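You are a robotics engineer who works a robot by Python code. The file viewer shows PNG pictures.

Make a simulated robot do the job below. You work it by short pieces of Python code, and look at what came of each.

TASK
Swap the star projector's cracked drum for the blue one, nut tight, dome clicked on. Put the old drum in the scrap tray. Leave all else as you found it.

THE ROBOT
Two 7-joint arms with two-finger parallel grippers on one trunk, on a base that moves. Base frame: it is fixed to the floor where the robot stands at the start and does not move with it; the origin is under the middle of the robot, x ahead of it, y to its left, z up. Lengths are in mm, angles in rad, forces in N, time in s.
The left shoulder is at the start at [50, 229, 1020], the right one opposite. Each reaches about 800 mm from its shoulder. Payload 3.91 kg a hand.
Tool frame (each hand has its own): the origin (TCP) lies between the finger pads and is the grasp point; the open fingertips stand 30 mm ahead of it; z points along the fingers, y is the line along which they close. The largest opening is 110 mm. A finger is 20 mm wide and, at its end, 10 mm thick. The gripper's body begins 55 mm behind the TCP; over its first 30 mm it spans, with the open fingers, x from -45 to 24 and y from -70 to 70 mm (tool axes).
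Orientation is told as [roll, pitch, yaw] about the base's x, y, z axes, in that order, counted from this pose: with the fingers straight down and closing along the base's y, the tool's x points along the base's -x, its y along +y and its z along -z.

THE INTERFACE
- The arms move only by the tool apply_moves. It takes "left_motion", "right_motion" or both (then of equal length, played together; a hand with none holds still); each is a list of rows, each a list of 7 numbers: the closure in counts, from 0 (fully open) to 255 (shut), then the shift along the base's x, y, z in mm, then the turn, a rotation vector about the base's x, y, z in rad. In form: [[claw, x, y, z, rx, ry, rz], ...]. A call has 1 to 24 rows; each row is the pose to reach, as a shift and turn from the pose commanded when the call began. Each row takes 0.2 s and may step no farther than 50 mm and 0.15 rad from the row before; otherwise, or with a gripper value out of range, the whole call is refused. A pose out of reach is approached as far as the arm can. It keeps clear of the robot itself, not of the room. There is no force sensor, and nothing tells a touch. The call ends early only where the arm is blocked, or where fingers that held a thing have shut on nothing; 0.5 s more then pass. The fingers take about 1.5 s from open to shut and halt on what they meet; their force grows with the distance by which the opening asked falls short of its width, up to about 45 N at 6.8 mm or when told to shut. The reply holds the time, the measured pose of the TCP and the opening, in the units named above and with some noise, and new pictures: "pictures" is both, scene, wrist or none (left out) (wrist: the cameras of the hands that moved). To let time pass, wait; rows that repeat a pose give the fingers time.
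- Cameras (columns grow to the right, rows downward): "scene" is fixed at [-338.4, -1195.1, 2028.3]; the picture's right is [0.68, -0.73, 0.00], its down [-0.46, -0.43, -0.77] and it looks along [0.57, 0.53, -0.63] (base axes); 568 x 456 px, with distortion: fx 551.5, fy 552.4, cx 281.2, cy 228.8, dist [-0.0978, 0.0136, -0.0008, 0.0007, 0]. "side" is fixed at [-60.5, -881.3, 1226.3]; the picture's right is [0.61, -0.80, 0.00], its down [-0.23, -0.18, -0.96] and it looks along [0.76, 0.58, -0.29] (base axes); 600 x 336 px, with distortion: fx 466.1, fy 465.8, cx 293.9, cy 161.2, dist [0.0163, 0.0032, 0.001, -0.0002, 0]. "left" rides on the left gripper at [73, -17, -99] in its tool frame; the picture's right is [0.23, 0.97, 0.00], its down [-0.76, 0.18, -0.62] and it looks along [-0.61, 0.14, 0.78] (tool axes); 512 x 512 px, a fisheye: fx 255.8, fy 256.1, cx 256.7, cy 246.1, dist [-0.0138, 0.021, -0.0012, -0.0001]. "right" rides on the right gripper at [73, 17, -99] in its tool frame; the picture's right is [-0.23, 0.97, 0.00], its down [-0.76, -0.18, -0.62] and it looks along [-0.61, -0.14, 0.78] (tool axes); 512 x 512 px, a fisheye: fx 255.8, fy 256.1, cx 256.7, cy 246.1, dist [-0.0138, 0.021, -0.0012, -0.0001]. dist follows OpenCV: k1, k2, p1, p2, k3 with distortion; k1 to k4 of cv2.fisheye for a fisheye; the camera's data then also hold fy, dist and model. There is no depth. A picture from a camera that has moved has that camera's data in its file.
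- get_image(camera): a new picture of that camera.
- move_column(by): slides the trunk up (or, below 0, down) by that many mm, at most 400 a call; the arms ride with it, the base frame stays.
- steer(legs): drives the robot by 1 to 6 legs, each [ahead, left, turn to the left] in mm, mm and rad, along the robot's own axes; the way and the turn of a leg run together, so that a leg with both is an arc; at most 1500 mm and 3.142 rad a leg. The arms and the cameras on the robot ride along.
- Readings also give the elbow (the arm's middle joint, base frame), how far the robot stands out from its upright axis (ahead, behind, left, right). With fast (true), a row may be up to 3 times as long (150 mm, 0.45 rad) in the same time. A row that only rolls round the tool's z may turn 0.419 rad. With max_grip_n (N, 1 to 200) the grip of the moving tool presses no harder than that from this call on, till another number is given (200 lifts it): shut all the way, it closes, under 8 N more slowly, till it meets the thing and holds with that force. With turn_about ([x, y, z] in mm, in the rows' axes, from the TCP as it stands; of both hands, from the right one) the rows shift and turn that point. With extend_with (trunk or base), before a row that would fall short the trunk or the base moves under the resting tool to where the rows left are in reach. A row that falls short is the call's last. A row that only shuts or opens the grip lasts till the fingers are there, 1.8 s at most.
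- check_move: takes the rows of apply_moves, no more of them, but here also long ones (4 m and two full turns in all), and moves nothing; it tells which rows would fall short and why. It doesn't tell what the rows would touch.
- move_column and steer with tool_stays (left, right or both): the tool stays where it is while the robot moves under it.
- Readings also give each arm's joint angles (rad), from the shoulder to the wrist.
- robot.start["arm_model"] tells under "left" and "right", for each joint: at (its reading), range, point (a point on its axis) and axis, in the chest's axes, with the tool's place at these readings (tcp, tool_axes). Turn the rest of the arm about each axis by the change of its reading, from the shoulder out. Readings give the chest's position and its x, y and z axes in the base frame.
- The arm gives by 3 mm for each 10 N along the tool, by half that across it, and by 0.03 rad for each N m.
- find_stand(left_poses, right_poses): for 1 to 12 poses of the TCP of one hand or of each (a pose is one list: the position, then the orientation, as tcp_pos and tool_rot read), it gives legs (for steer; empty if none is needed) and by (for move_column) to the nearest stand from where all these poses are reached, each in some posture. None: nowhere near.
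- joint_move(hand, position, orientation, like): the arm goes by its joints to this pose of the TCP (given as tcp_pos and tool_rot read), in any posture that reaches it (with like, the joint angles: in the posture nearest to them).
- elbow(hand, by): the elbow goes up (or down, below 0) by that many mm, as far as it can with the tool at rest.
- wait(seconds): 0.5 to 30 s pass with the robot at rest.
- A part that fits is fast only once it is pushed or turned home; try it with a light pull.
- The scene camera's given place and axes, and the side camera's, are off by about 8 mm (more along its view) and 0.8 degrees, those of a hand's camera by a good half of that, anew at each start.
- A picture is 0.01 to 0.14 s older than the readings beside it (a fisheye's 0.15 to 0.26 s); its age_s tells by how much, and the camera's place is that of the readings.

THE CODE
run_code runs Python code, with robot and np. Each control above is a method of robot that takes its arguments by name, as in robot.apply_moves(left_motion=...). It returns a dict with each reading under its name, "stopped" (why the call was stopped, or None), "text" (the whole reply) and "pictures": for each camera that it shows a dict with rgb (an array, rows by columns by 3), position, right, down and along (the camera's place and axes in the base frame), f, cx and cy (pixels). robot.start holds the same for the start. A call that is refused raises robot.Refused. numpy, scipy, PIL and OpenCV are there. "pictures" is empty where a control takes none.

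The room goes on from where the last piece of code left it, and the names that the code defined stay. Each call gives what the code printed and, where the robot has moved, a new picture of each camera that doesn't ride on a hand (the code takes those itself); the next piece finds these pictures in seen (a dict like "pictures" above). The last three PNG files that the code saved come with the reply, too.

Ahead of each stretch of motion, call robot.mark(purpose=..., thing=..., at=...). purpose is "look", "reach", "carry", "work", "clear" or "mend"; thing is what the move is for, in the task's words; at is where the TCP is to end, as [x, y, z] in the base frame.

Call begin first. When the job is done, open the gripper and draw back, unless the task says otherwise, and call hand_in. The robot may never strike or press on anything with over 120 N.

Request:
begin()

```text
The code runs in /workdir/runs/start0.
time_s: 0.0
left_tcp_pos: [532.3, 115.1, 1141.3]
left_tool_rot: [-0.001, -0.001, 0.001]
left_width: 110.0
left_joint angles: [2.18, 0.157, -1.672, 0.723, -1.15, 2.011, -2.512]
left_elbow: [304.6, 256.0, 1194.7]
right_tcp_pos: [380.0, -295.7, 1129.5]
right_tool_rot: [0.0, 0.0, -0.002]
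right_width: 110.2
right_joint angles: [-0.262, 2.374, 0.723, 1.62, -0.763, 1.787, -2.592]
right_elbow: [124.3, -437.6, 1240.3]
trunk travel left (down, up): [-240.0, 263.0]
robot x, y, heading: [-1.7, -4.8, -0.002]
stands out: [580.0, 295.0, 322.0, 509.0]
chest position: [-0.4, -0.4, 1020.3]
chest axes: [[1.0, 0.0, 0.0], [0.0, 1.0, 0.0], [0.0, 0.0, 1.0]]
at 0 s; pictures: scene, side
```

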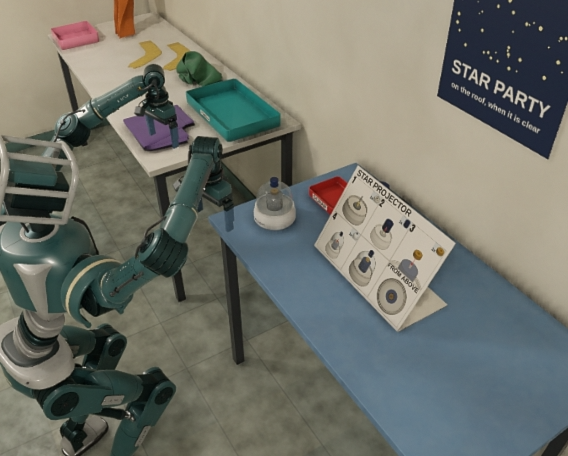

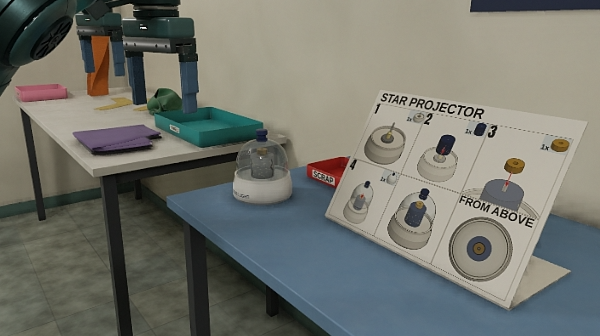

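```python
from PIL import Image
import cv2
print(robot.start.keys())
print(robot.start['text'])
print(robot.start['arm_model'])
P={}
for c in ['scene','side','left','right']:
    r=robot.get_image(camera=c)
    P[c]=r['pictures'][c]
    print(c,{k:v for k,v in P[c].items() if k!='rgb'})
def crop(p,box,s,name):
    im=Image.fromarray(p['rgb']).crop(box)
    im=im.resize((int(im.width*s),int(im.height*s)),Image.BICUBIC); im.save(name)
crop(P['side'],(310,80,600,320),4,'a.png')
crop(P['side'],(210,110,370,220),7,'b.png')
Image.fromarray(np.hstack([P['left']['rgb'],P['right']['rgb']])).resize((1536,768),Image.BICUBIC).save('c.png')
```

```text
dict_keys(['stopped', 'text', 'time_s', 'left_tcp_pos', 'left_tool_rot', 'left_width', 'left_joint angles', 'left_elbow', 'right_tcp_pos', 'right_tool_rot', 'right_width', 'right_joint angles', 'right_elbow', 'trunk travel left (down, up)', 'robot x, y, heading', 'stands out', 'chest position', 'chest axes', 'pictures', 'arm_model'])
time_s: 0.0
left_tcp_pos: [532.3, 115.1, 1141.3]
left_tool_rot: [-0.001, -0.001, 0.001]
left_width: 110.0
left_joint angles: [2.18, 0.157, -1.672, 0.723, -1.15, 2.011, -2.512]
left_elbow: [304.6, 256.0, 1194.7]
right_tcp_pos: [380.0, -295.7, 1129.5]
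right_tool_rot: [0.0, 0.0, -0.002]
right_width: 110.2
right_joint angles: [-0.262, 2.374, 0.723, 1.62, -0.763, 1.787, -2.592]
right_elbow: [124.3, -437.6, 1240.3]
trunk travel left (down, up): [-240.0, 263.0]
robot x, y, heading: [-1.7, -4.8, -0.002]
stands out: [580.0, 295.0, 322.0, 509.0]
chest position: [-0.4, -0.4, 1020.3]
chest axes: [[1.0, 0.0, 0.0], [0.0, 1.0, 0.0], [0.0, 0.0, 1.0]]
{'left': {'at': [2.17939, 0.15638, -1.67272, 0.72274, -1.15052, 2.00992, -2.51135], 'range': [[-1.15192, 2.96706], [-0.40143, 2.56563], [-2.56563, 2.56563], [0.03491, 2.51327], [-2.86234, 2.86234], [-2.00713, 2.00713], [-3.00197, 3.00197]], 'point': [[50.0, 164.6, 0.0], [50.0, 229.0, 0.0], [125.4, 243.5, 52.5], [304.9, 257.6, 175.2], [383.0, 223.2, 223.5], [532.0, 114.4, 310.6], [532.1, 114.4, 255.6]], 'axis': [[0.0, -1.0, 0.0], [-0.5717, 0.0, 0.8205], [-0.8105, -0.1557, -0.5647], [0.5557, 0.1006, -0.8253], [-0.7304, 0.5332, -0.4268], [0.5893, 0.8079, 0.0008], [-0.002, 0.0004, 1.0]], 'slides': [False, False, False, False, False, False, False], 'tcp': [532.4, 114.4, 120.6], 'tool_axes': [[-1.0, 0.0, -0.002], [0.0, 1.0, -0.0004], [0.002, -0.0004, -1.0]]}, 'right': {'at': [-0.26128, 2.374, 0.72222, 1.62001, -0.76271, 1.78722, -2.59181], 'range': [[-1.15192, 2.96706], [-0.40143, 2.56563], [-2.56563, 2.56563], [0.03491, 2.51327], [-2.86234, 2.86234], [-2.00713, 2.00713], [-3.00197, 3.00197]], 'point': [[50.0, -164.6, 0.0], [50.0, -229.0, 0.0], [67.3, -293.6, 64.7], [124.5, -434.7, 220.5], [209.0, -399.2, 255.3], [379.0, -295.3, 299.2], [379.1, -295.4, 244.2]], 'axis': [[0.0, -1.0, 0.0], [-0.966, 0.0, 0.2584], [0.1859, -0.6944, 0.6952], [-0.504, 0.54, 0.6741], [0.8333, 0.5093, 0.2151], [-0.5214, 0.8533, -0.0008], [0.0008, -0.0005, -1.0]], 'slides': [False, False, False, False, False, False,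 False], 'tcp': [379.2, -295.4, 109.2], 'tool_axes': [[-1.0, 0.0014, -0.0008], [0.0014, 1.0, -0.0005], [0.0008, -0.0005, -1.0]]}}
scene {'position': array([ -338.4, -1195.1,  2028.3]), 'right': array([ 0.682 , -0.7313,  0.    ]), 'down': array([-0.4638, -0.4326, -0.7732]), 'along': array([ 0.5654,  0.5273, -0.6342]), 'f': 551.5, 'cx': 281.2, 'cy': 228.8, 'fy': 552.4, 'dist': array([-0.0978,  0.0136, -0.0008,  0.0007,  0.    ]), 'model': 'radial', 'age_s': 0.024}
side {'position': array([ -60.5, -881.3, 1226.3]), 'right': array([ 0.6064, -0.7952,  0.    ]), 'down': array([-0.2307, -0.1759, -0.957 ]), 'along': array([ 0.761 ,  0.5803, -0.2902]), 'f': 466.1, 'cx': 293.9, 'cy': 161.2, 'fy': 465.8, 'dist': array([ 0.0163,  0.0032,  0.001 , -0.0002,  0.    ]), 'model': 'radial', 'age_s': 0.052}
left {'position': array([ 458.5,   97.6, 1238.6]), 'right': array([-2.259e-01,  9.741e-01, -1.000e-04]), 'down': array([0.7607, 0.1765, 0.6246]), 'along': array([ 0.6085,  0.1411, -0.7809]), 'f': 255.8, 'cx': 256.7, 'cy': 246.1, 'fy': 256.1, 'dist': array([-0.0138,  0.021 , -0.0012, -0.0001]), 'model': 'fisheye', 'age_s': 0.239}
right {'position': array([ 305.8, -278.4, 1227.6]), 'right': array([0.2292, 0.9733, 0.    ]), 'down': array([ 0.7609, -0.1792,  0.6236]), 'along': array([ 0.607 , -0.1429, -0.7817]), 'f': 255.8, 'cx': 256.7, 'cy': 246.1, 'fy': 256.1, 'dist': array([-0.0138,  0.021 , -0.0012, -0.0001]), 'model': 'fisheye', 'age_s': 0.2}
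at 0 s; pictures: a.png, b.png, c.png
```

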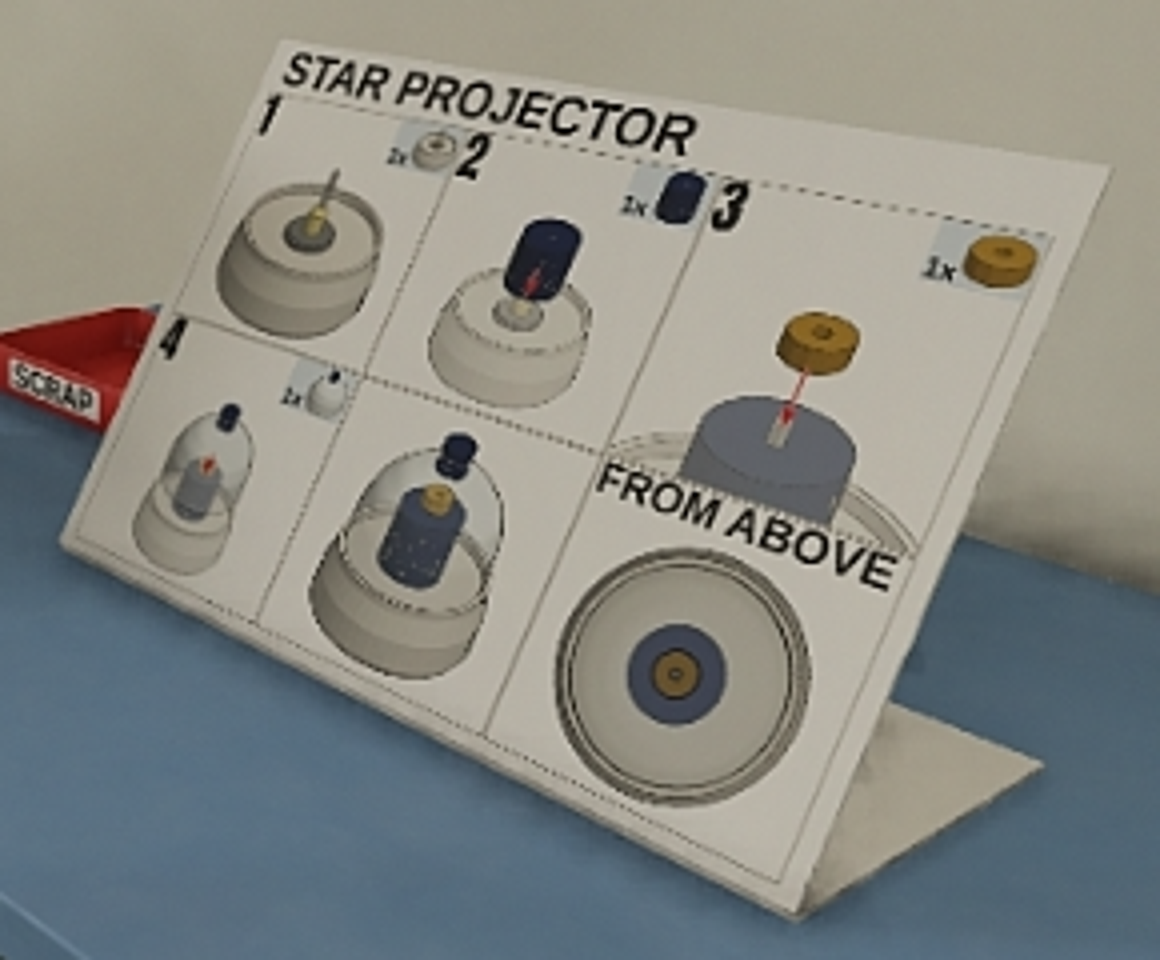

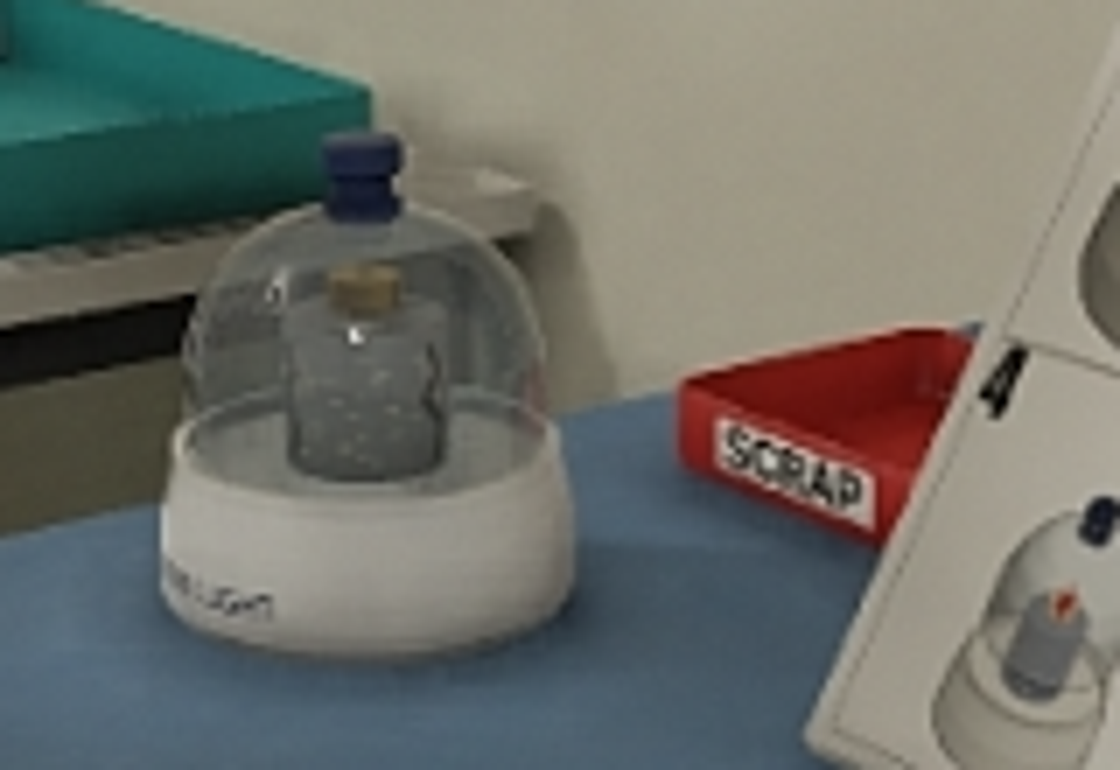

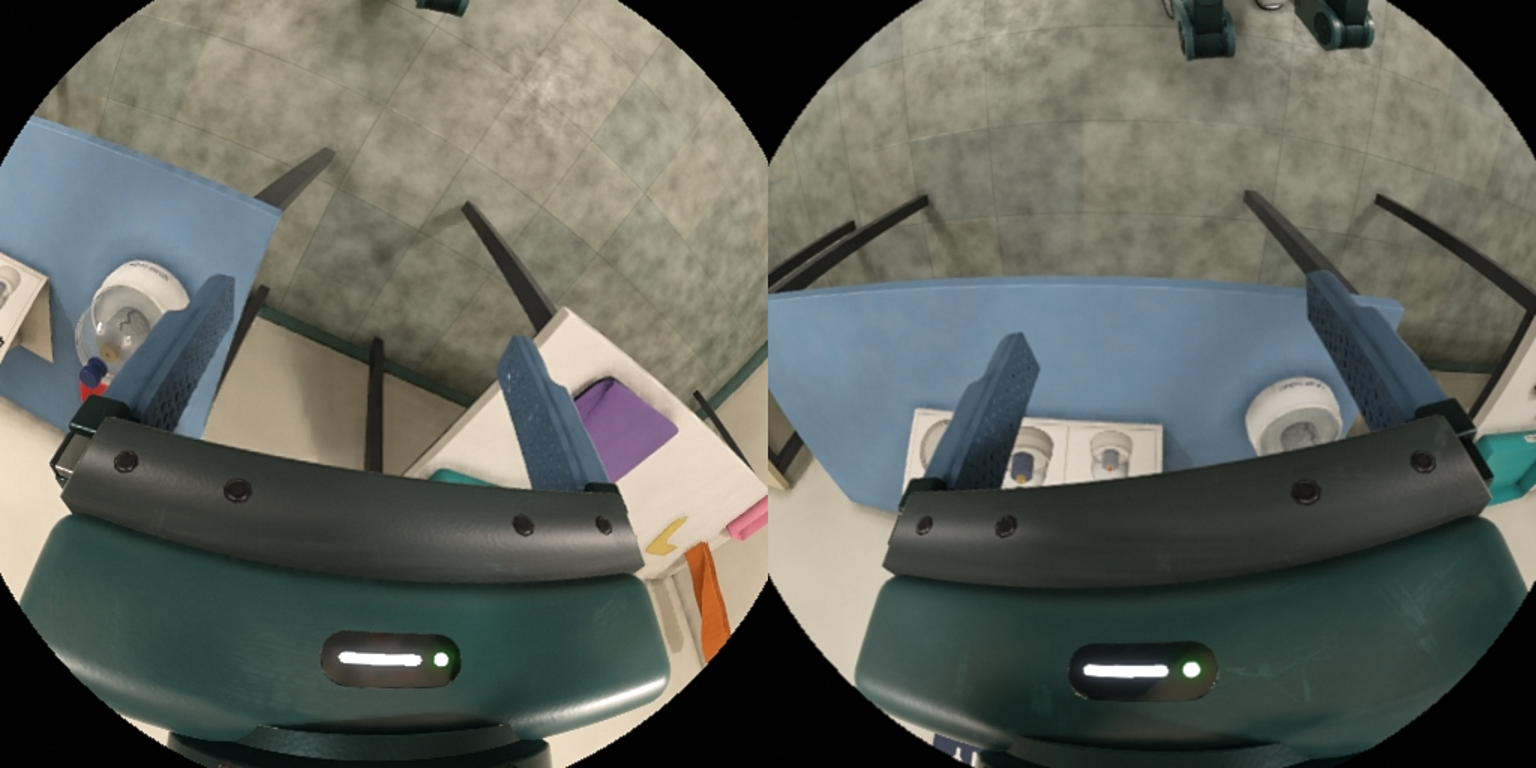

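```python
def grab(c,n=4):
    ps=[robot.get_image(camera=c)['pictures'][c] for i in range(n)]
    p=dict(ps[-1]); p['rgb']=np.mean([q['rgb'].astype(float) for q in ps],0).round().astype(np.uint8)
    return p
for c in ['scene','side','left','right']: P[c]=grab(c)
crop(P['scene'],(200,140,470,340),5,'a.png')
crop(P['scene'],(0,0,320,200),4,'b.png')
crop(P['left'],(0,130,190,320),6,'c.png')
```

```text
at 0 s; pictures: a.png, b.png, c.png
```

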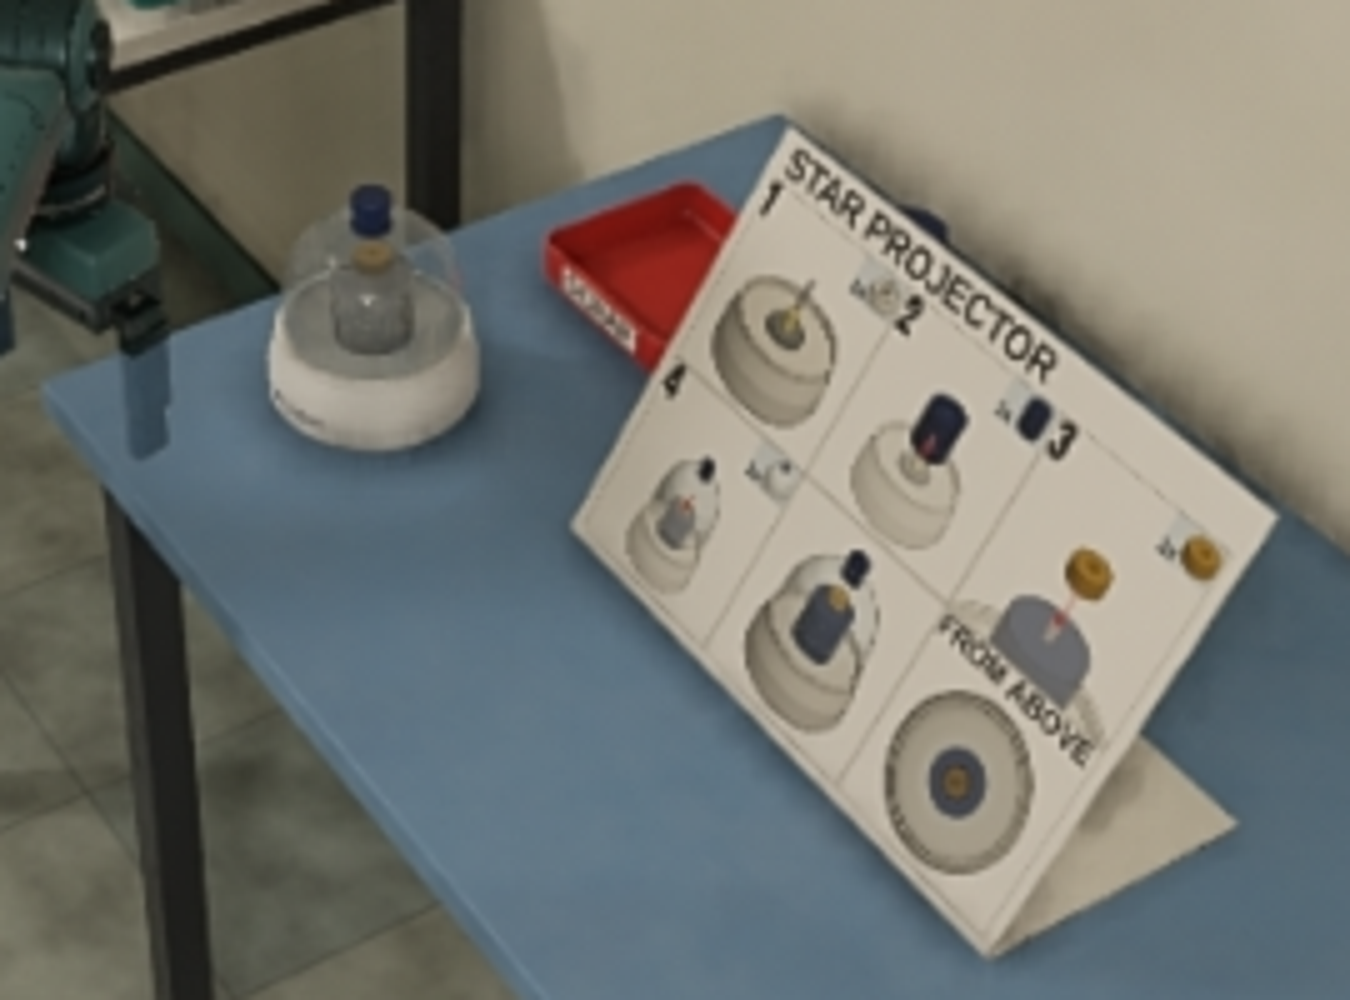

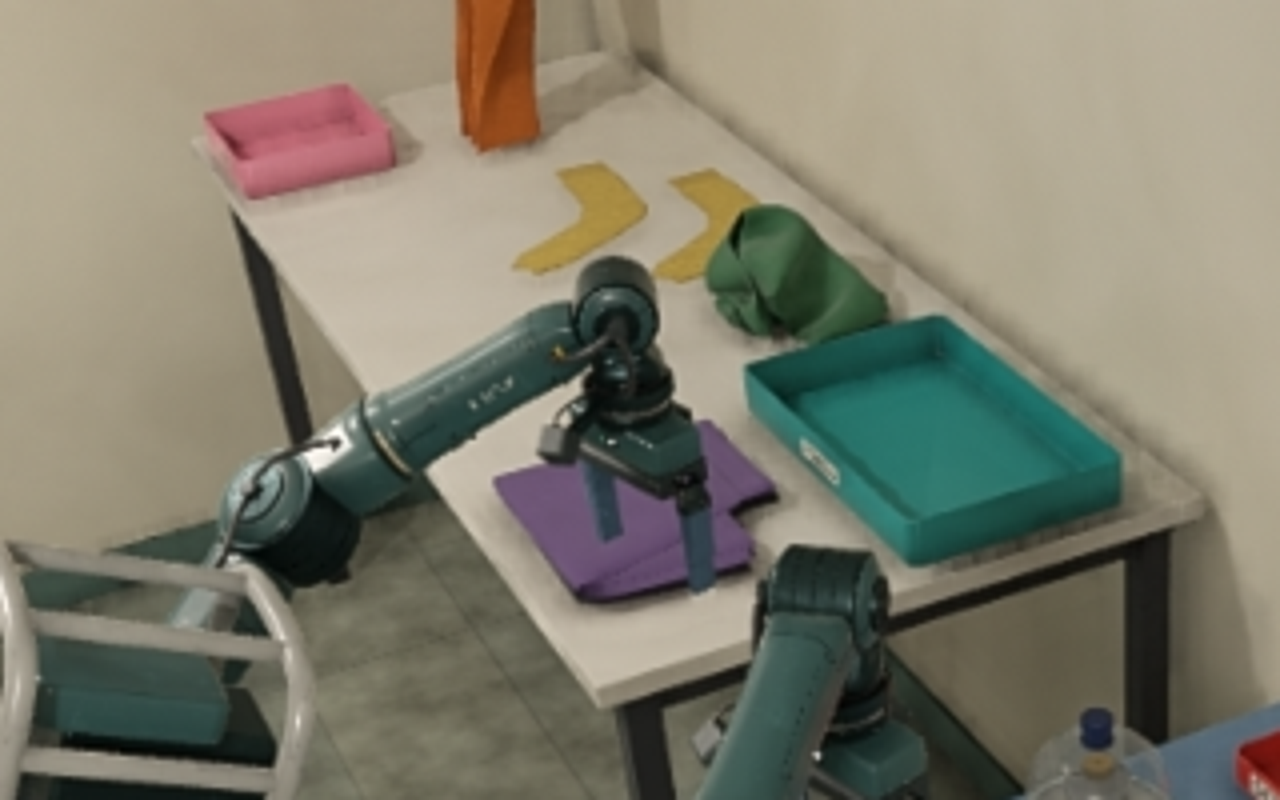

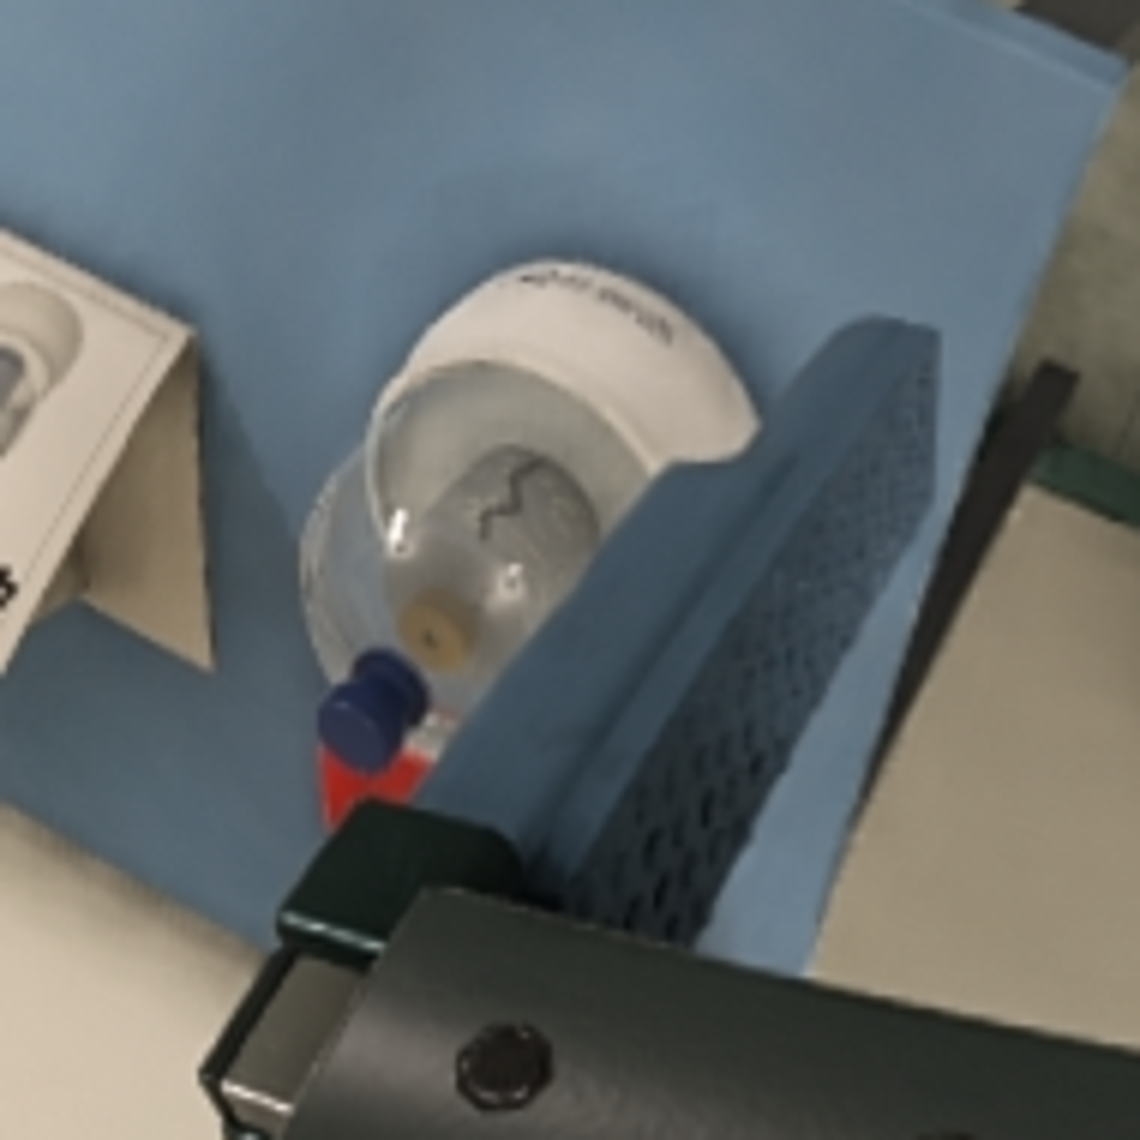

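```python
from scipy.spatial.transform import Rotation as Rot
from scipy.optimize import least_squares
np.set_printoptions(precision=3,suppress=True)
def KD(p): return np.array([[p['f'],0,p['cx']],[0,p['fy'],p['cy']],[0,0,1.]]),np.array(p['dist'],float)
def Rc(p):
    M=np.array([p['right'],p['down'],p['along']]).T
    u,s,vt=np.linalg.svd(M); return u@vt
def ray(p,uv):
    K,D=KD(p); a=np.array(uv,float).reshape(1,1,2)
    n=(cv2.fisheye.undistortPoints(a,K,D) if p['model']=='fisheye' else cv2.undistortPoints(a,K,D)).ravel()
    d=Rc(p)@np.array([n[0],n[1],1]); return np.array(p['position'],float),d/np.linalg.norm(d)
def proj(p,X):
    X=np.atleast_2d(np.array(X,float)); c=(X-p['position'])@Rc(p); K,D=KD(p)
    if p['model']=='fisheye':
        r=np.hypot(c[:,0],c[:,1]); th=np.arctan2(r,c[:,2]); td=th*(1+D[0]*th**2+D[1]*th**4+D[2]*th**6+D[3]*th**8)
        return np.c_[p['cx']+p['f']*td*c[:,0]/r,p['cy']+p['fy']*td*c[:,1]/r]
    return cv2.projectPoints(c.reshape(-1,1,3),np.zeros(3),np.zeros(3),K,D)[0].reshape(-1,2)
def tri(obs):
    A=np.zeros((3,3));b=np.zeros(3);rs=[ray(p,uv) for p,uv in obs]
    for o,d in rs:
        M=np.eye(3)-np.outer(d,d);A+=M;b+=M@o
    X=np.linalg.solve(A,b)
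    return X,np.array([np.linalg.norm(np.cross(X-o,d)) for o,d in rs])
def onz(p,uv,z):
    o,d=ray(p,uv); return o+d*(z-o[2])/d[2]
def U(box,s): return lambda x,y:(box[0]+(x+.5)/s-.5,box[1]+(y+.5)/s-.5)
sc=U((200,140),5); sb=U((210,110),7); sa=U((310,80),4); lf=U((0,130),6)
S,D_,L,R_=P['scene'],P['side'],P['left'],P['right']
print('knob top',tri([(S,sc(371,194)),(D_,sb(362,138)),(L,lf(352,730))]))
print('nut top',tri([(S,sc(373,250)),(D_,sb(365,272)),(L,lf(430,638))]))
print('table corner',tri([(S,sc(43,385)),(D_,(166.5,197.5)),(L,lf(1122,85))]))
print('card BL',tri([(S,sc(571,525)),(D_,sa(60,543)),(L,lf(192,330)),(R_,((1163-768)/1.5,424/1.5))]))
print('card BR',tri([(S,sc(988,957)),(D_,sa(797,915)),(R_,((915-768)/1.5,408/1.5))]))
print('card TL',tri([(S,sc(790,127)),(D_,sa(280,41))]))
print('card TR',tri([(S,sc(1278,515)),(D_,sa(1112,167))]))
print('card foot',tri([(S,sc(1239,823)),(D_,sa(1044,765))]))
print('tray c1',tri([(S,sc(545,233)),(D_,sb(678,380))]))
print('tray c2',tri([(S,sc(690,181)),(D_,sb(930,327))]))
print('table far',tri([(S,sc(778,114)),(D_,sb(980,322))]))
```

```text
knob top (array([ 741.793, -162.919,  992.491]), array([19.706, 15.005,  8.121]))
nut top (array([ 742.89 , -163.139,  947.121]), array([19.672, 15.89 ,  7.006]))
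table corner (array([594.806,  14.262, 826.44 ]), array([17.618, 15.187,  5.476]))
card BL (array([ 720.094, -359.873,  834.252]), array([20.147, 15.992,  4.906,  2.553]))
card BR (array([ 606.221, -761.395,  830.843]), array([16.351, 14.24 ,  3.04 ]))
card TL (array([ 913.415, -374.055, 1074.113]), array([11.554, 11.554]))
card TR (array([ 771.383, -799.226, 1081.999]), array([13.279, 13.279]))
card foot (array([ 817.289, -809.204,  811.122]), array([15.968, 15.968]))
tray c1 (array([ 998.489, -105.963,  822.481]), array([11.487, 11.487]))
tray c2 (array([1124.199, -149.349,  825.855]), array([14.239, 14.239]))
table far (array([1328.653,  -70.984,  763.522]), array([0.445, 0.445]))
at 0 s; pictures: none, as the robot has not moved
```

```python
crop(P['right'],(290,160,470,340),6,'a.png')
crop(P['side'],(150,150,450,336),4,'b.png')
crop(P['scene'],(200,200,568,456),3.5,'c.png')
for z in (820,860,890): print(onz(S,sc(925,220),z))
```

```text
[1210.953 -294.855  820.   ]
[1159.662 -324.657  860.   ]
[1121.195 -347.009  890.   ]
at 0 s; pictures: a.png, b.png, c.png
```

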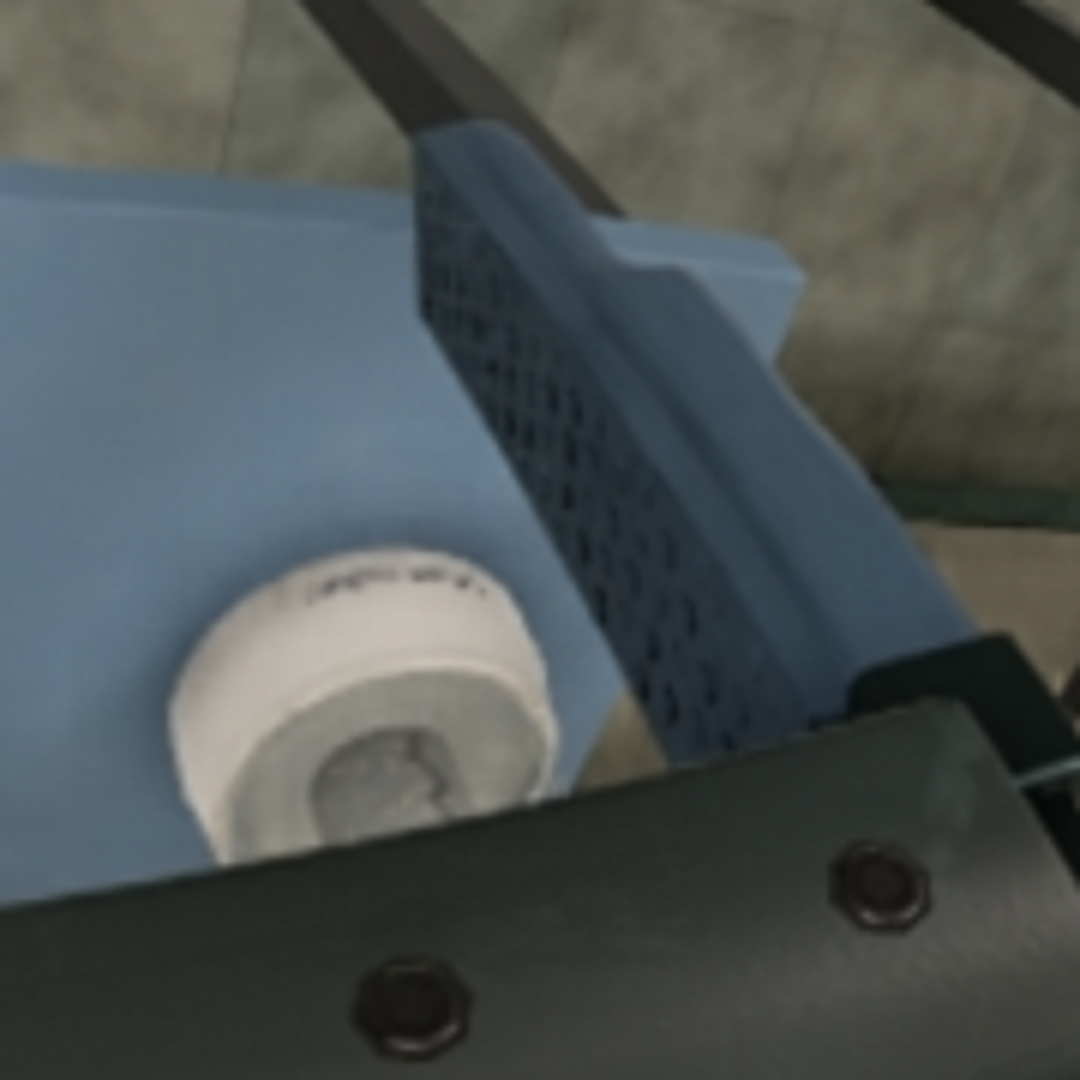

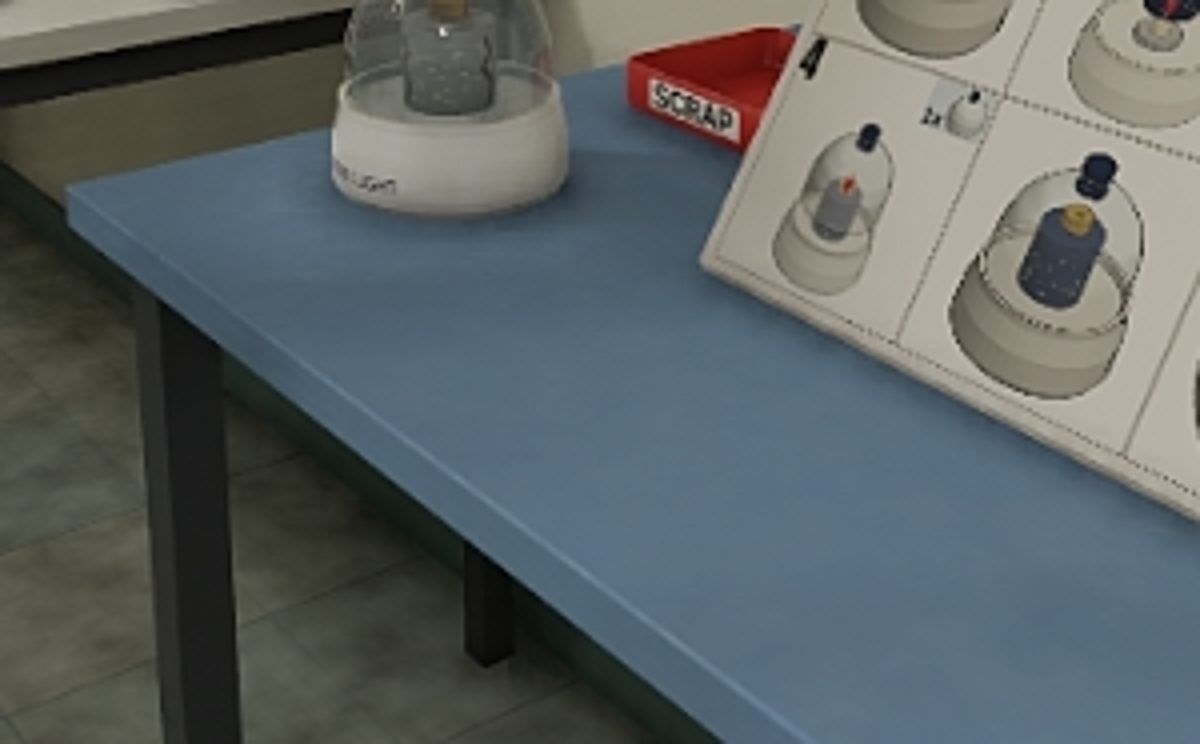

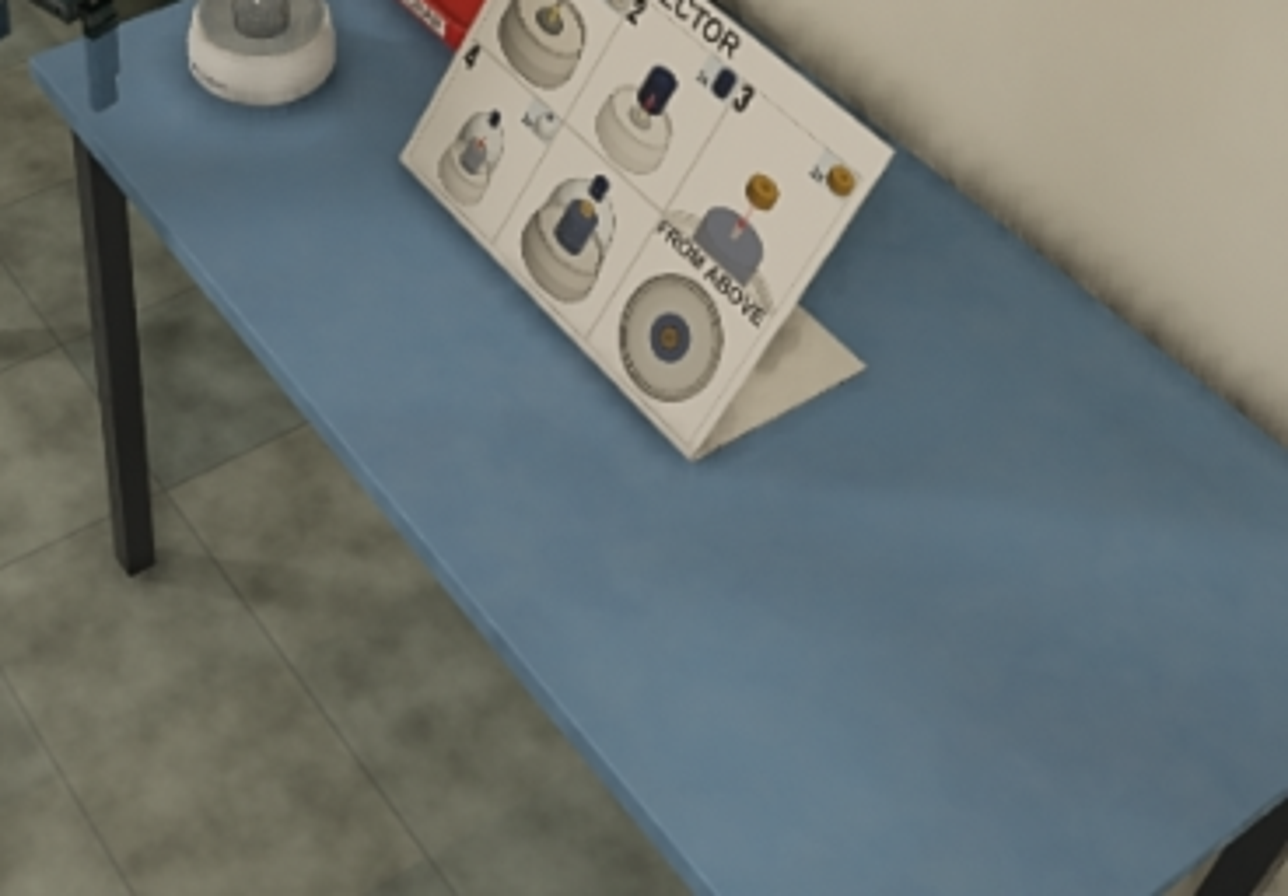

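```python
rt=U((290,160),6); sd=U((150,150),4); s2=U((200,200),3.5); s3=U((0,0),4)
lw=U((0,0),1.5); rw=lambda x,y:lw(x-768,y)
for c in P: P[c]['name']=c
OBS={
'knob':[(S,sc(371,194)),(D_,sb(362,138)),(L,lf(352,730))],
'nut':[(S,sc(373,250)),(D_,sb(365,272)),(L,lf(430,638))],
'tc':[(S,sc(43,385)),(D_,sd(66,186)),(L,lf(1122,88)),(R_,rt(806,277))],
'cBL':[(S,sc(571,525)),(D_,sa(60,543)),(L,lf(192,330)),(R_,rw(1163,424))],
'cBR':[(S,sc(988,955)),(D_,sa(797,913)),(R_,rw(915,408))],
'cTL':[(S,sc(790,127)),(D_,sa(280,41))],
'cTR':[(S,sc(1278,515)),(D_,sa(1112,167))],
'cF':[(S,sc(1239,823)),(D_,sa(1044,765))],
't1':[(S,sc(545,233)),(D_,sb(678,380))],
't2':[(S,sc(690,181)),(D_,sb(930,327))],
'leg':[(S,s2(135,566)),(L,lw(330,153)),(R_,rw(1249,194))],
'leg2':[(D_,sd(489,660)),(L,lf(1060,370))],
'wc':[(S,s3(598,688)),(L,lw(566,307)),(D_,(92,169))],
'wleg':[(S,(181.5,298)),(L,lw(467,205)),(R_,rw(1380,198))],
}
def adj(p,e):
    q=dict(p); R=Rc(p); q['position']=np.array(p['position'])+R@e[3:]; R2=R@Rot.from_rotvec(e[:3]).as_matrix()
    q['right'],q['down'],q['along']=R2.T; return q
names=['scene','side','left','right']
def BA(OBS,extra):
    keys=list(OBS)
    x0=np.r_[np.zeros(24),np.concatenate([tri(OBS[k])[0] for k in keys])]
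    def res(x):
        E={n:x[6*i:6*i+6] for i,n in enumerate(names)}; X={k:x[24+3*i:27+3*i] for i,k in enumerate(keys)}
        r=[]
        for n in names:
            s=1 if n in('scene','side') else .55
            r+=list(E[n][:3]/(.009*s))+list(E[n][3:]/(np.array([5,5,8])*s))
        for k in keys:
            for p,uv in OBS[k]: r+=list((proj(adj(p,E[p['name']]),X[k])[0]-uv)/.6)
        return np.r_[r,extra(X)]
    s=least_squares(res,x0,loss='soft_l1',f_scale=2,x_scale='jac'); x=s.x
    E={n:x[6*i:6*i+6] for i,n in enumerate(names)}; X={k:x[24+3*i:27+3*i] for i,k in enumerate(keys)}
    for n in names: print(n,E[n])
    for k in keys: print(k,X[k].round(1),[np.round(np.linalg.norm(proj(adj(p,E[p['name']]),X[k])[0]-uv),1).item() for p,uv in OBS[k]])
    return E,X
ex=lambda X:[X['leg'][2]/8,X['leg2'][2]/8,X['wleg'][2]/8,(X['cBL'][2]-X['cBR'][2])/1,(X['cTL'][2]-X['cTR'][2])/1,(X['cBL'][2]-X['tc'][2]-3)/2,(X['cF'][2]-X['tc'][2]-1)/2,*(X['knob'][:2]-X['nut'][:2])]
E,X=BA(OBS,ex)
A=lambda p:adj(p,E[p['name']])
zt=X['tc'][2]
print('table',onz(A(S),sc(778,114),zt),onz(A(S),s2(722,895),zt),onz(A(S),s2(1288,450),zt))
for z in (zt+50,zt+70,zt+90): print(onz(A(S),sc(918,222),z))
print('white table',onz(A(S),s3(1203,498),X['wc'][2]),onz(A(S),s3(192,140),X['wc'][2]))
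```

```text
scene [-0.016  0.003  0.01   4.831 -1.561 -0.351]
side [ 0.011  0.003 -0.006 -4.238  7.208  0.354]
left [ 0.002  0.008 -0.     1.032  1.356 -1.058]
right [ 0.002 -0.003  0.002 -1.148 -0.937  1.895]
knob [ 743.5 -169.1  983.6] [0.2, 0.5, 0.6]
nut [ 743.9 -169.1  938.4] [0.1, 0.2, 0.2]
tc [596.1  10.9 819.2] [1.2, 0.1, 0.3, 0.2]
cBL [ 722.5 -365.6  824.4] [0.3, 0.4, 0.3, 0.4]
cBR [ 602.8 -769.   824.6] [0.2, 0.1, 0.3]
cTL [ 864.9 -408.9 1084.8] [0.3, 0.3]
cTR [ 745.8 -811.6 1084.7] [0.2, 0.1]
cF [ 788.6 -822.8  821. ] [0.2, 0.2]
t1 [ 921.1 -173.6  859.5] [0.3, 0.2]
t2 [1040.4 -213.7  861.9] [0.5, 0.3]
leg [626.9 -36.9 -12.9] [0.4, 1.0, 0.4]
leg2 [906.7 -80.1 359.7] [4.9, 10.2]
wc [630.4 401.4 805.4] [0.8, 0.2, 0.3]
wleg [690.2 435.5   5.5] [0.9, 0.6, 0.7]
table [1210.493 -170.425  819.219] [ 309.594 -990.588  819.219] [  939.273 -1131.714   819.219]
[1101.561 -371.91   869.219]
[1076.811 -386.149  889.219]
[1052.061 -400.388  909.219]
white table [1312.157  205.4    805.449] [1125.003 2123.085  805.449]
at 0 s; pictures: none, as the robot has not moved
```

```python
del OBS['leg2']
ex=lambda X:[X['leg'][2]/8,X['wleg'][2]/8,(X['cBL'][2]-X['cBR'][2])/1,(X['cTL'][2]-X['cTR'][2])/1,(X['cBL'][2]-X['tc'][2]-3)/2,(X['cF'][2]-X['tc'][2]-1)/2,*(X['knob'][:2]-X['nut'][:2])]
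E,X=BA(OBS,ex)
from PIL import ImageDraw
def overlay(p,box,s,lines,name=None,gain=1):
    im=Image.fromarray(np.clip(p['rgb']*float(gain),0,255).astype(np.uint8)).crop(box); im=im.resize((int(im.width*s),int(im.height*s)),Image.BICUBIC); d=ImageDraw.Draw(im)
    for pts,col in lines:
        uv=(proj(p,pts)-box[:2]+.5)*s-.5
        if len(uv)==1: d.ellipse([uv[0,0]-2,uv[0,1]-2,uv[0,0]+2,uv[0,1]+2],fill=col)
        else: d.line([tuple(a) for a in uv],fill=col,width=1)
    if name: im.save(name)
    return im
ln=[]
for x in range(-200,401,100): ln.append(([[x,-110,z] for z in range(0,1101,100)],'red' if x==0 else 'yellow'))
for z in range(0,1101,200): ln.append(([[x,-110,z] for x in range(-200,401,100)],'cyan'))
overlay(A(S),(0,120,300,456),3.5,ln,'a.png',1.4)
def Rtool(rpy): return Rot.from_euler('xyz',rpy).as_matrix()@np.diag([-1,1,-1.])
def rpy(R): return Rot.from_matrix(R@np.diag([-1,1,-1.])).as_euler('xyz')
def Rt(head,tilt,spin=np.pi): return (Rot.from_euler('z',head)*Rot.from_euler('y',-tilt)*Rot.from_euler('z',spin)).as_matrix()@np.diag([-1,1,-1.])
for t in (0,.4,.6,.8):
    o=list(rpy(Rt(-.5,t)))
    ps=[[1077,-386,880]+o,[744,-169,930]+o]
    for k in ('left_poses','right_poses'):
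        print(t,k,robot.find_stand(**{k:ps})['text'])
```

```text
scene [-0.015  0.004  0.01   2.92  -0.603  2.489]
side [ 0.006 -0.    -0.    -0.989 -0.207  2.553]
left [-0.003  0.005 -0.001  1.007  0.466 -2.34 ]
right [-0.001 -0.004  0.003 -1.058 -0.692  1.197]
knob [ 743.1 -170.5  985.7] [0.2, 0.4, 0.5]
nut [ 743.6 -170.5  940.6] [0.1, 0.2, 0.3]
tc [596.2   9.8 821.9] [1.3, 0.3, 0.3, 0.3]
cBL [ 721.9 -366.1  827. ] [0.2, 0.2, 0.6, 0.5]
cBR [ 602.  -768.2  827.2] [0.1, 0.1, 0.3]
cTL [ 865.6 -409.1 1085.2] [0.1, 0.1]
cTR [ 745.8 -810.9 1085.1] [0.1, 0.1]
cF [ 787.2 -821.7  822.6] [0.1, 0.1]
t1 [ 924.  -171.5  858.6] [0.2, 0.1]
t2 [1045.8 -210.1  859.2] [0.4, 0.3]
leg [629.8 -38.   -9.7] [0.2, 0.6, 0.4]
wc [629.7 397.6 809.9] [0.6, 0.3, 0.4]
wleg [693.9 433.    8.2] [0.6, 0.5, 0.8]
0 left_poses legs: [[300.0, -225.0, 0.0], [0.0, 0.0, -1.571]]
by: 0.0
0 right_poses legs: [[300.0, -225.0, 0.0], [0.0, 0.0, 1.047]]
by: 0.0
0.4 left_poses legs: [[300.0, -300.0, 0.0], [0.0, 0.0, -1.047]]
by: -100.0
0.4 right_poses legs: [[300.0, -225.0, 0.0], [0.0, 0.0, 1.047]]
by: 0.0
0.6 left_poses legs: [[300.0, -300.0, 0.0], [0.0, 0.0, -1.047]]
by: -100.0
0.6 right_poses legs: [[300.0, -225.0, 0.0], [0.0, 0.0, 1.047]]
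by: 0.0
0.8 left_poses legs: [[300.0, -450.0, 0.0], [0.0, 0.0, -0.524]]
by: 0.0
0.8 right_poses legs: [[300.0, -150.0, 0.0], [0.0, 0.0, 0.524]]
by: 0.0
at 0 s; pictures: scene, side, a.png
```

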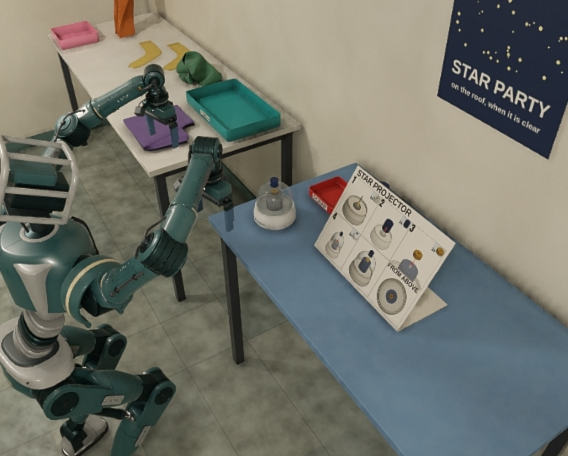

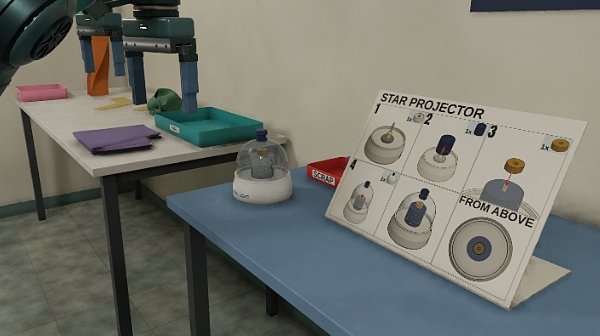

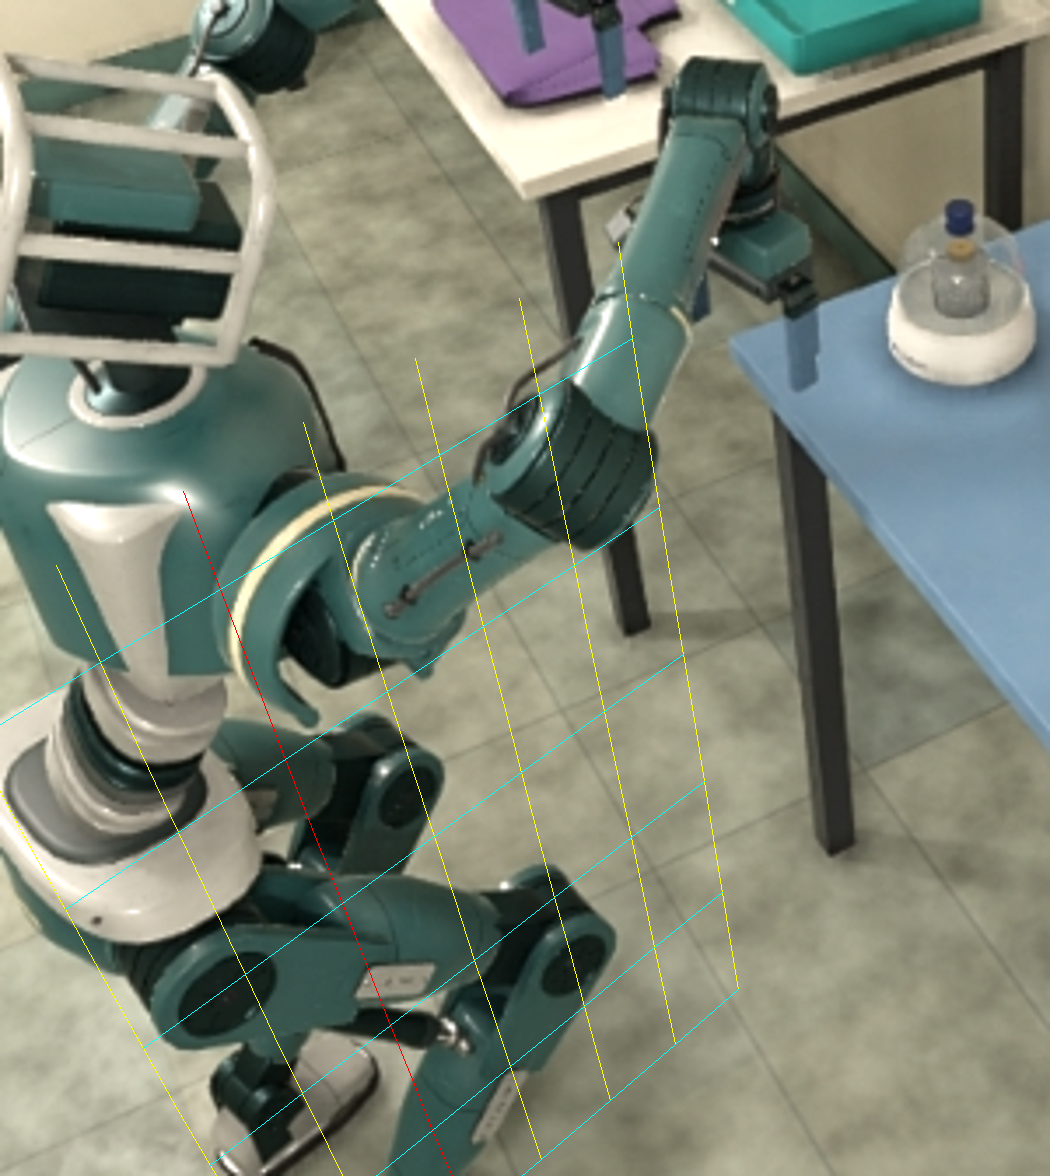

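```python
def circ(c,r,z=None,n=49):
    a=np.linspace(0,2*np.pi,n); return np.c_[c[0]+r*np.cos(a),c[1]+r*np.sin(a),np.full(n,c[2] if z is None else z)]
C=np.array([743.4,-170.5])
ln=[(circ(C,r,z),col) for r,z,col in [(13,985.7,'red'),(13,958,'red'),(11.5,940.6,'yellow'),(11.5,929,'yellow'),(26,929,'cyan'),(26,872,'cyan'),(63,882,'lime'),(69,845,'lime'),(66,822,'lime')]]
P['side']=grab('side',8);P['side']['name']='side';D_=P['side']
overlay(A(D_),(220,120,310,215),11,ln,'a.png',1.3)
overlay(A(D_),(220,120,310,215),11,[],'b.png',1.3)
AM=robot.start['arm_model']
def fk(h,q):
    m=AM[h]; R=np.eye(3); t=np.zeros(3); pts=[]
    for i in range(7):
        a=np.array(m['axis'][i]);a/=np.linalg.norm(a);p=np.array(m['point'][i]); pts.append(R@p+t)
        Ri=Rot.from_rotvec(a*(q[i]-m['at'][i])).as_matrix(); t=t+R@(p-Ri@p); R=R@Ri
    return R@np.array(m['tcp'])+t,R@np.array(m['tool_axes']).T,pts
def ik(h,pos,R,stand,q0,w=.02):
    Rz=Rot.from_euler('z',stand[3]).as_matrix(); p=Rz.T@(np.array(pos)-stand[:3]); Rr=Rz.T@R
    rg=np.array(AM[h]['range']); q0=np.clip(q0,rg[:,0]+.021,rg[:,1]-.021)
    def f(q):
        a,B,_=fk(h,q); return np.r_[(a-p)/10,Rot.from_matrix(B@Rr.T).as_rotvec()*30,w*(q-q0)]
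    s=least_squares(f,q0,bounds=(rg[:,0]+.02,rg[:,1]-.02),max_nfev=80)
    return s.x,np.linalg.norm(s.fun[:6])*10,Rz@fk(h,s.x)[2][3]+stand[:3]
H=-0.289; uu=np.array([np.cos(H),np.sin(H)]); vv=np.array([-np.sin(H),np.cos(H)]); T0=X['tc'][:2]
T=lambda u,v:T0+u*uu+v*vv
toT=lambda p:np.array([(np.array(p)[:2]-T0)@uu,(np.array(p)[:2]-T0)@vv])
for k in X: print(k,toT(X[k]))
print(toT(onz(A(S),sc(918,222),880)),toT(onz(A(S),sc(778,114),822)))
for h in AM:
    print(fk(h,np.zeros(7))[:2]); print(fk(h,[0,0,0,1.57,0,0,0])[:2])
```

```text
knob [ 192.196 -131.002]
nut [ 192.597 -130.831]
tc [0. 0.]
cBL [ 227.609 -324.536]
cBR [ 227.251 -744.051]
cTL [ 377.569 -324.813]
cTR [ 377.275 -744.06 ]
cF [ 420.031 -742.583]
t1 [365.843 -80.344]
t2 [493.534 -82.664]
leg [ 45.84  -36.289]
wc [-78.446 381.24 ]
wleg [-27.036 433.509]
[ 584.106 -231.61 ] [639.534   0.639]
(array([  49.988,  229.06 , -800.005]), array([[-1.,  0., -0.],
       [ 0.,  1., -0.],
       [ 0., -0., -1.]]))
(array([ 559.978,  229.028, -330.352]), array([[-0.001,  0.   ,  1.   ],
       [-0.   ,  1.   , -0.   ],
       [-1.   , -0.   , -0.001]]))
(array([  49.851, -228.972, -799.965]), array([[-1.,  0., -0.],
       [ 0.,  1., -0.],
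       [ 0., -0., -1.]]))
(array([ 559.938, -228.95 , -330.477]), array([[-0.001,  0.   ,  1.   ],
       [ 0.   ,  1.   , -0.   ],
       [-1.   ,  0.   , -0.001]]))
at 0 s; pictures: a.png, b.png
```

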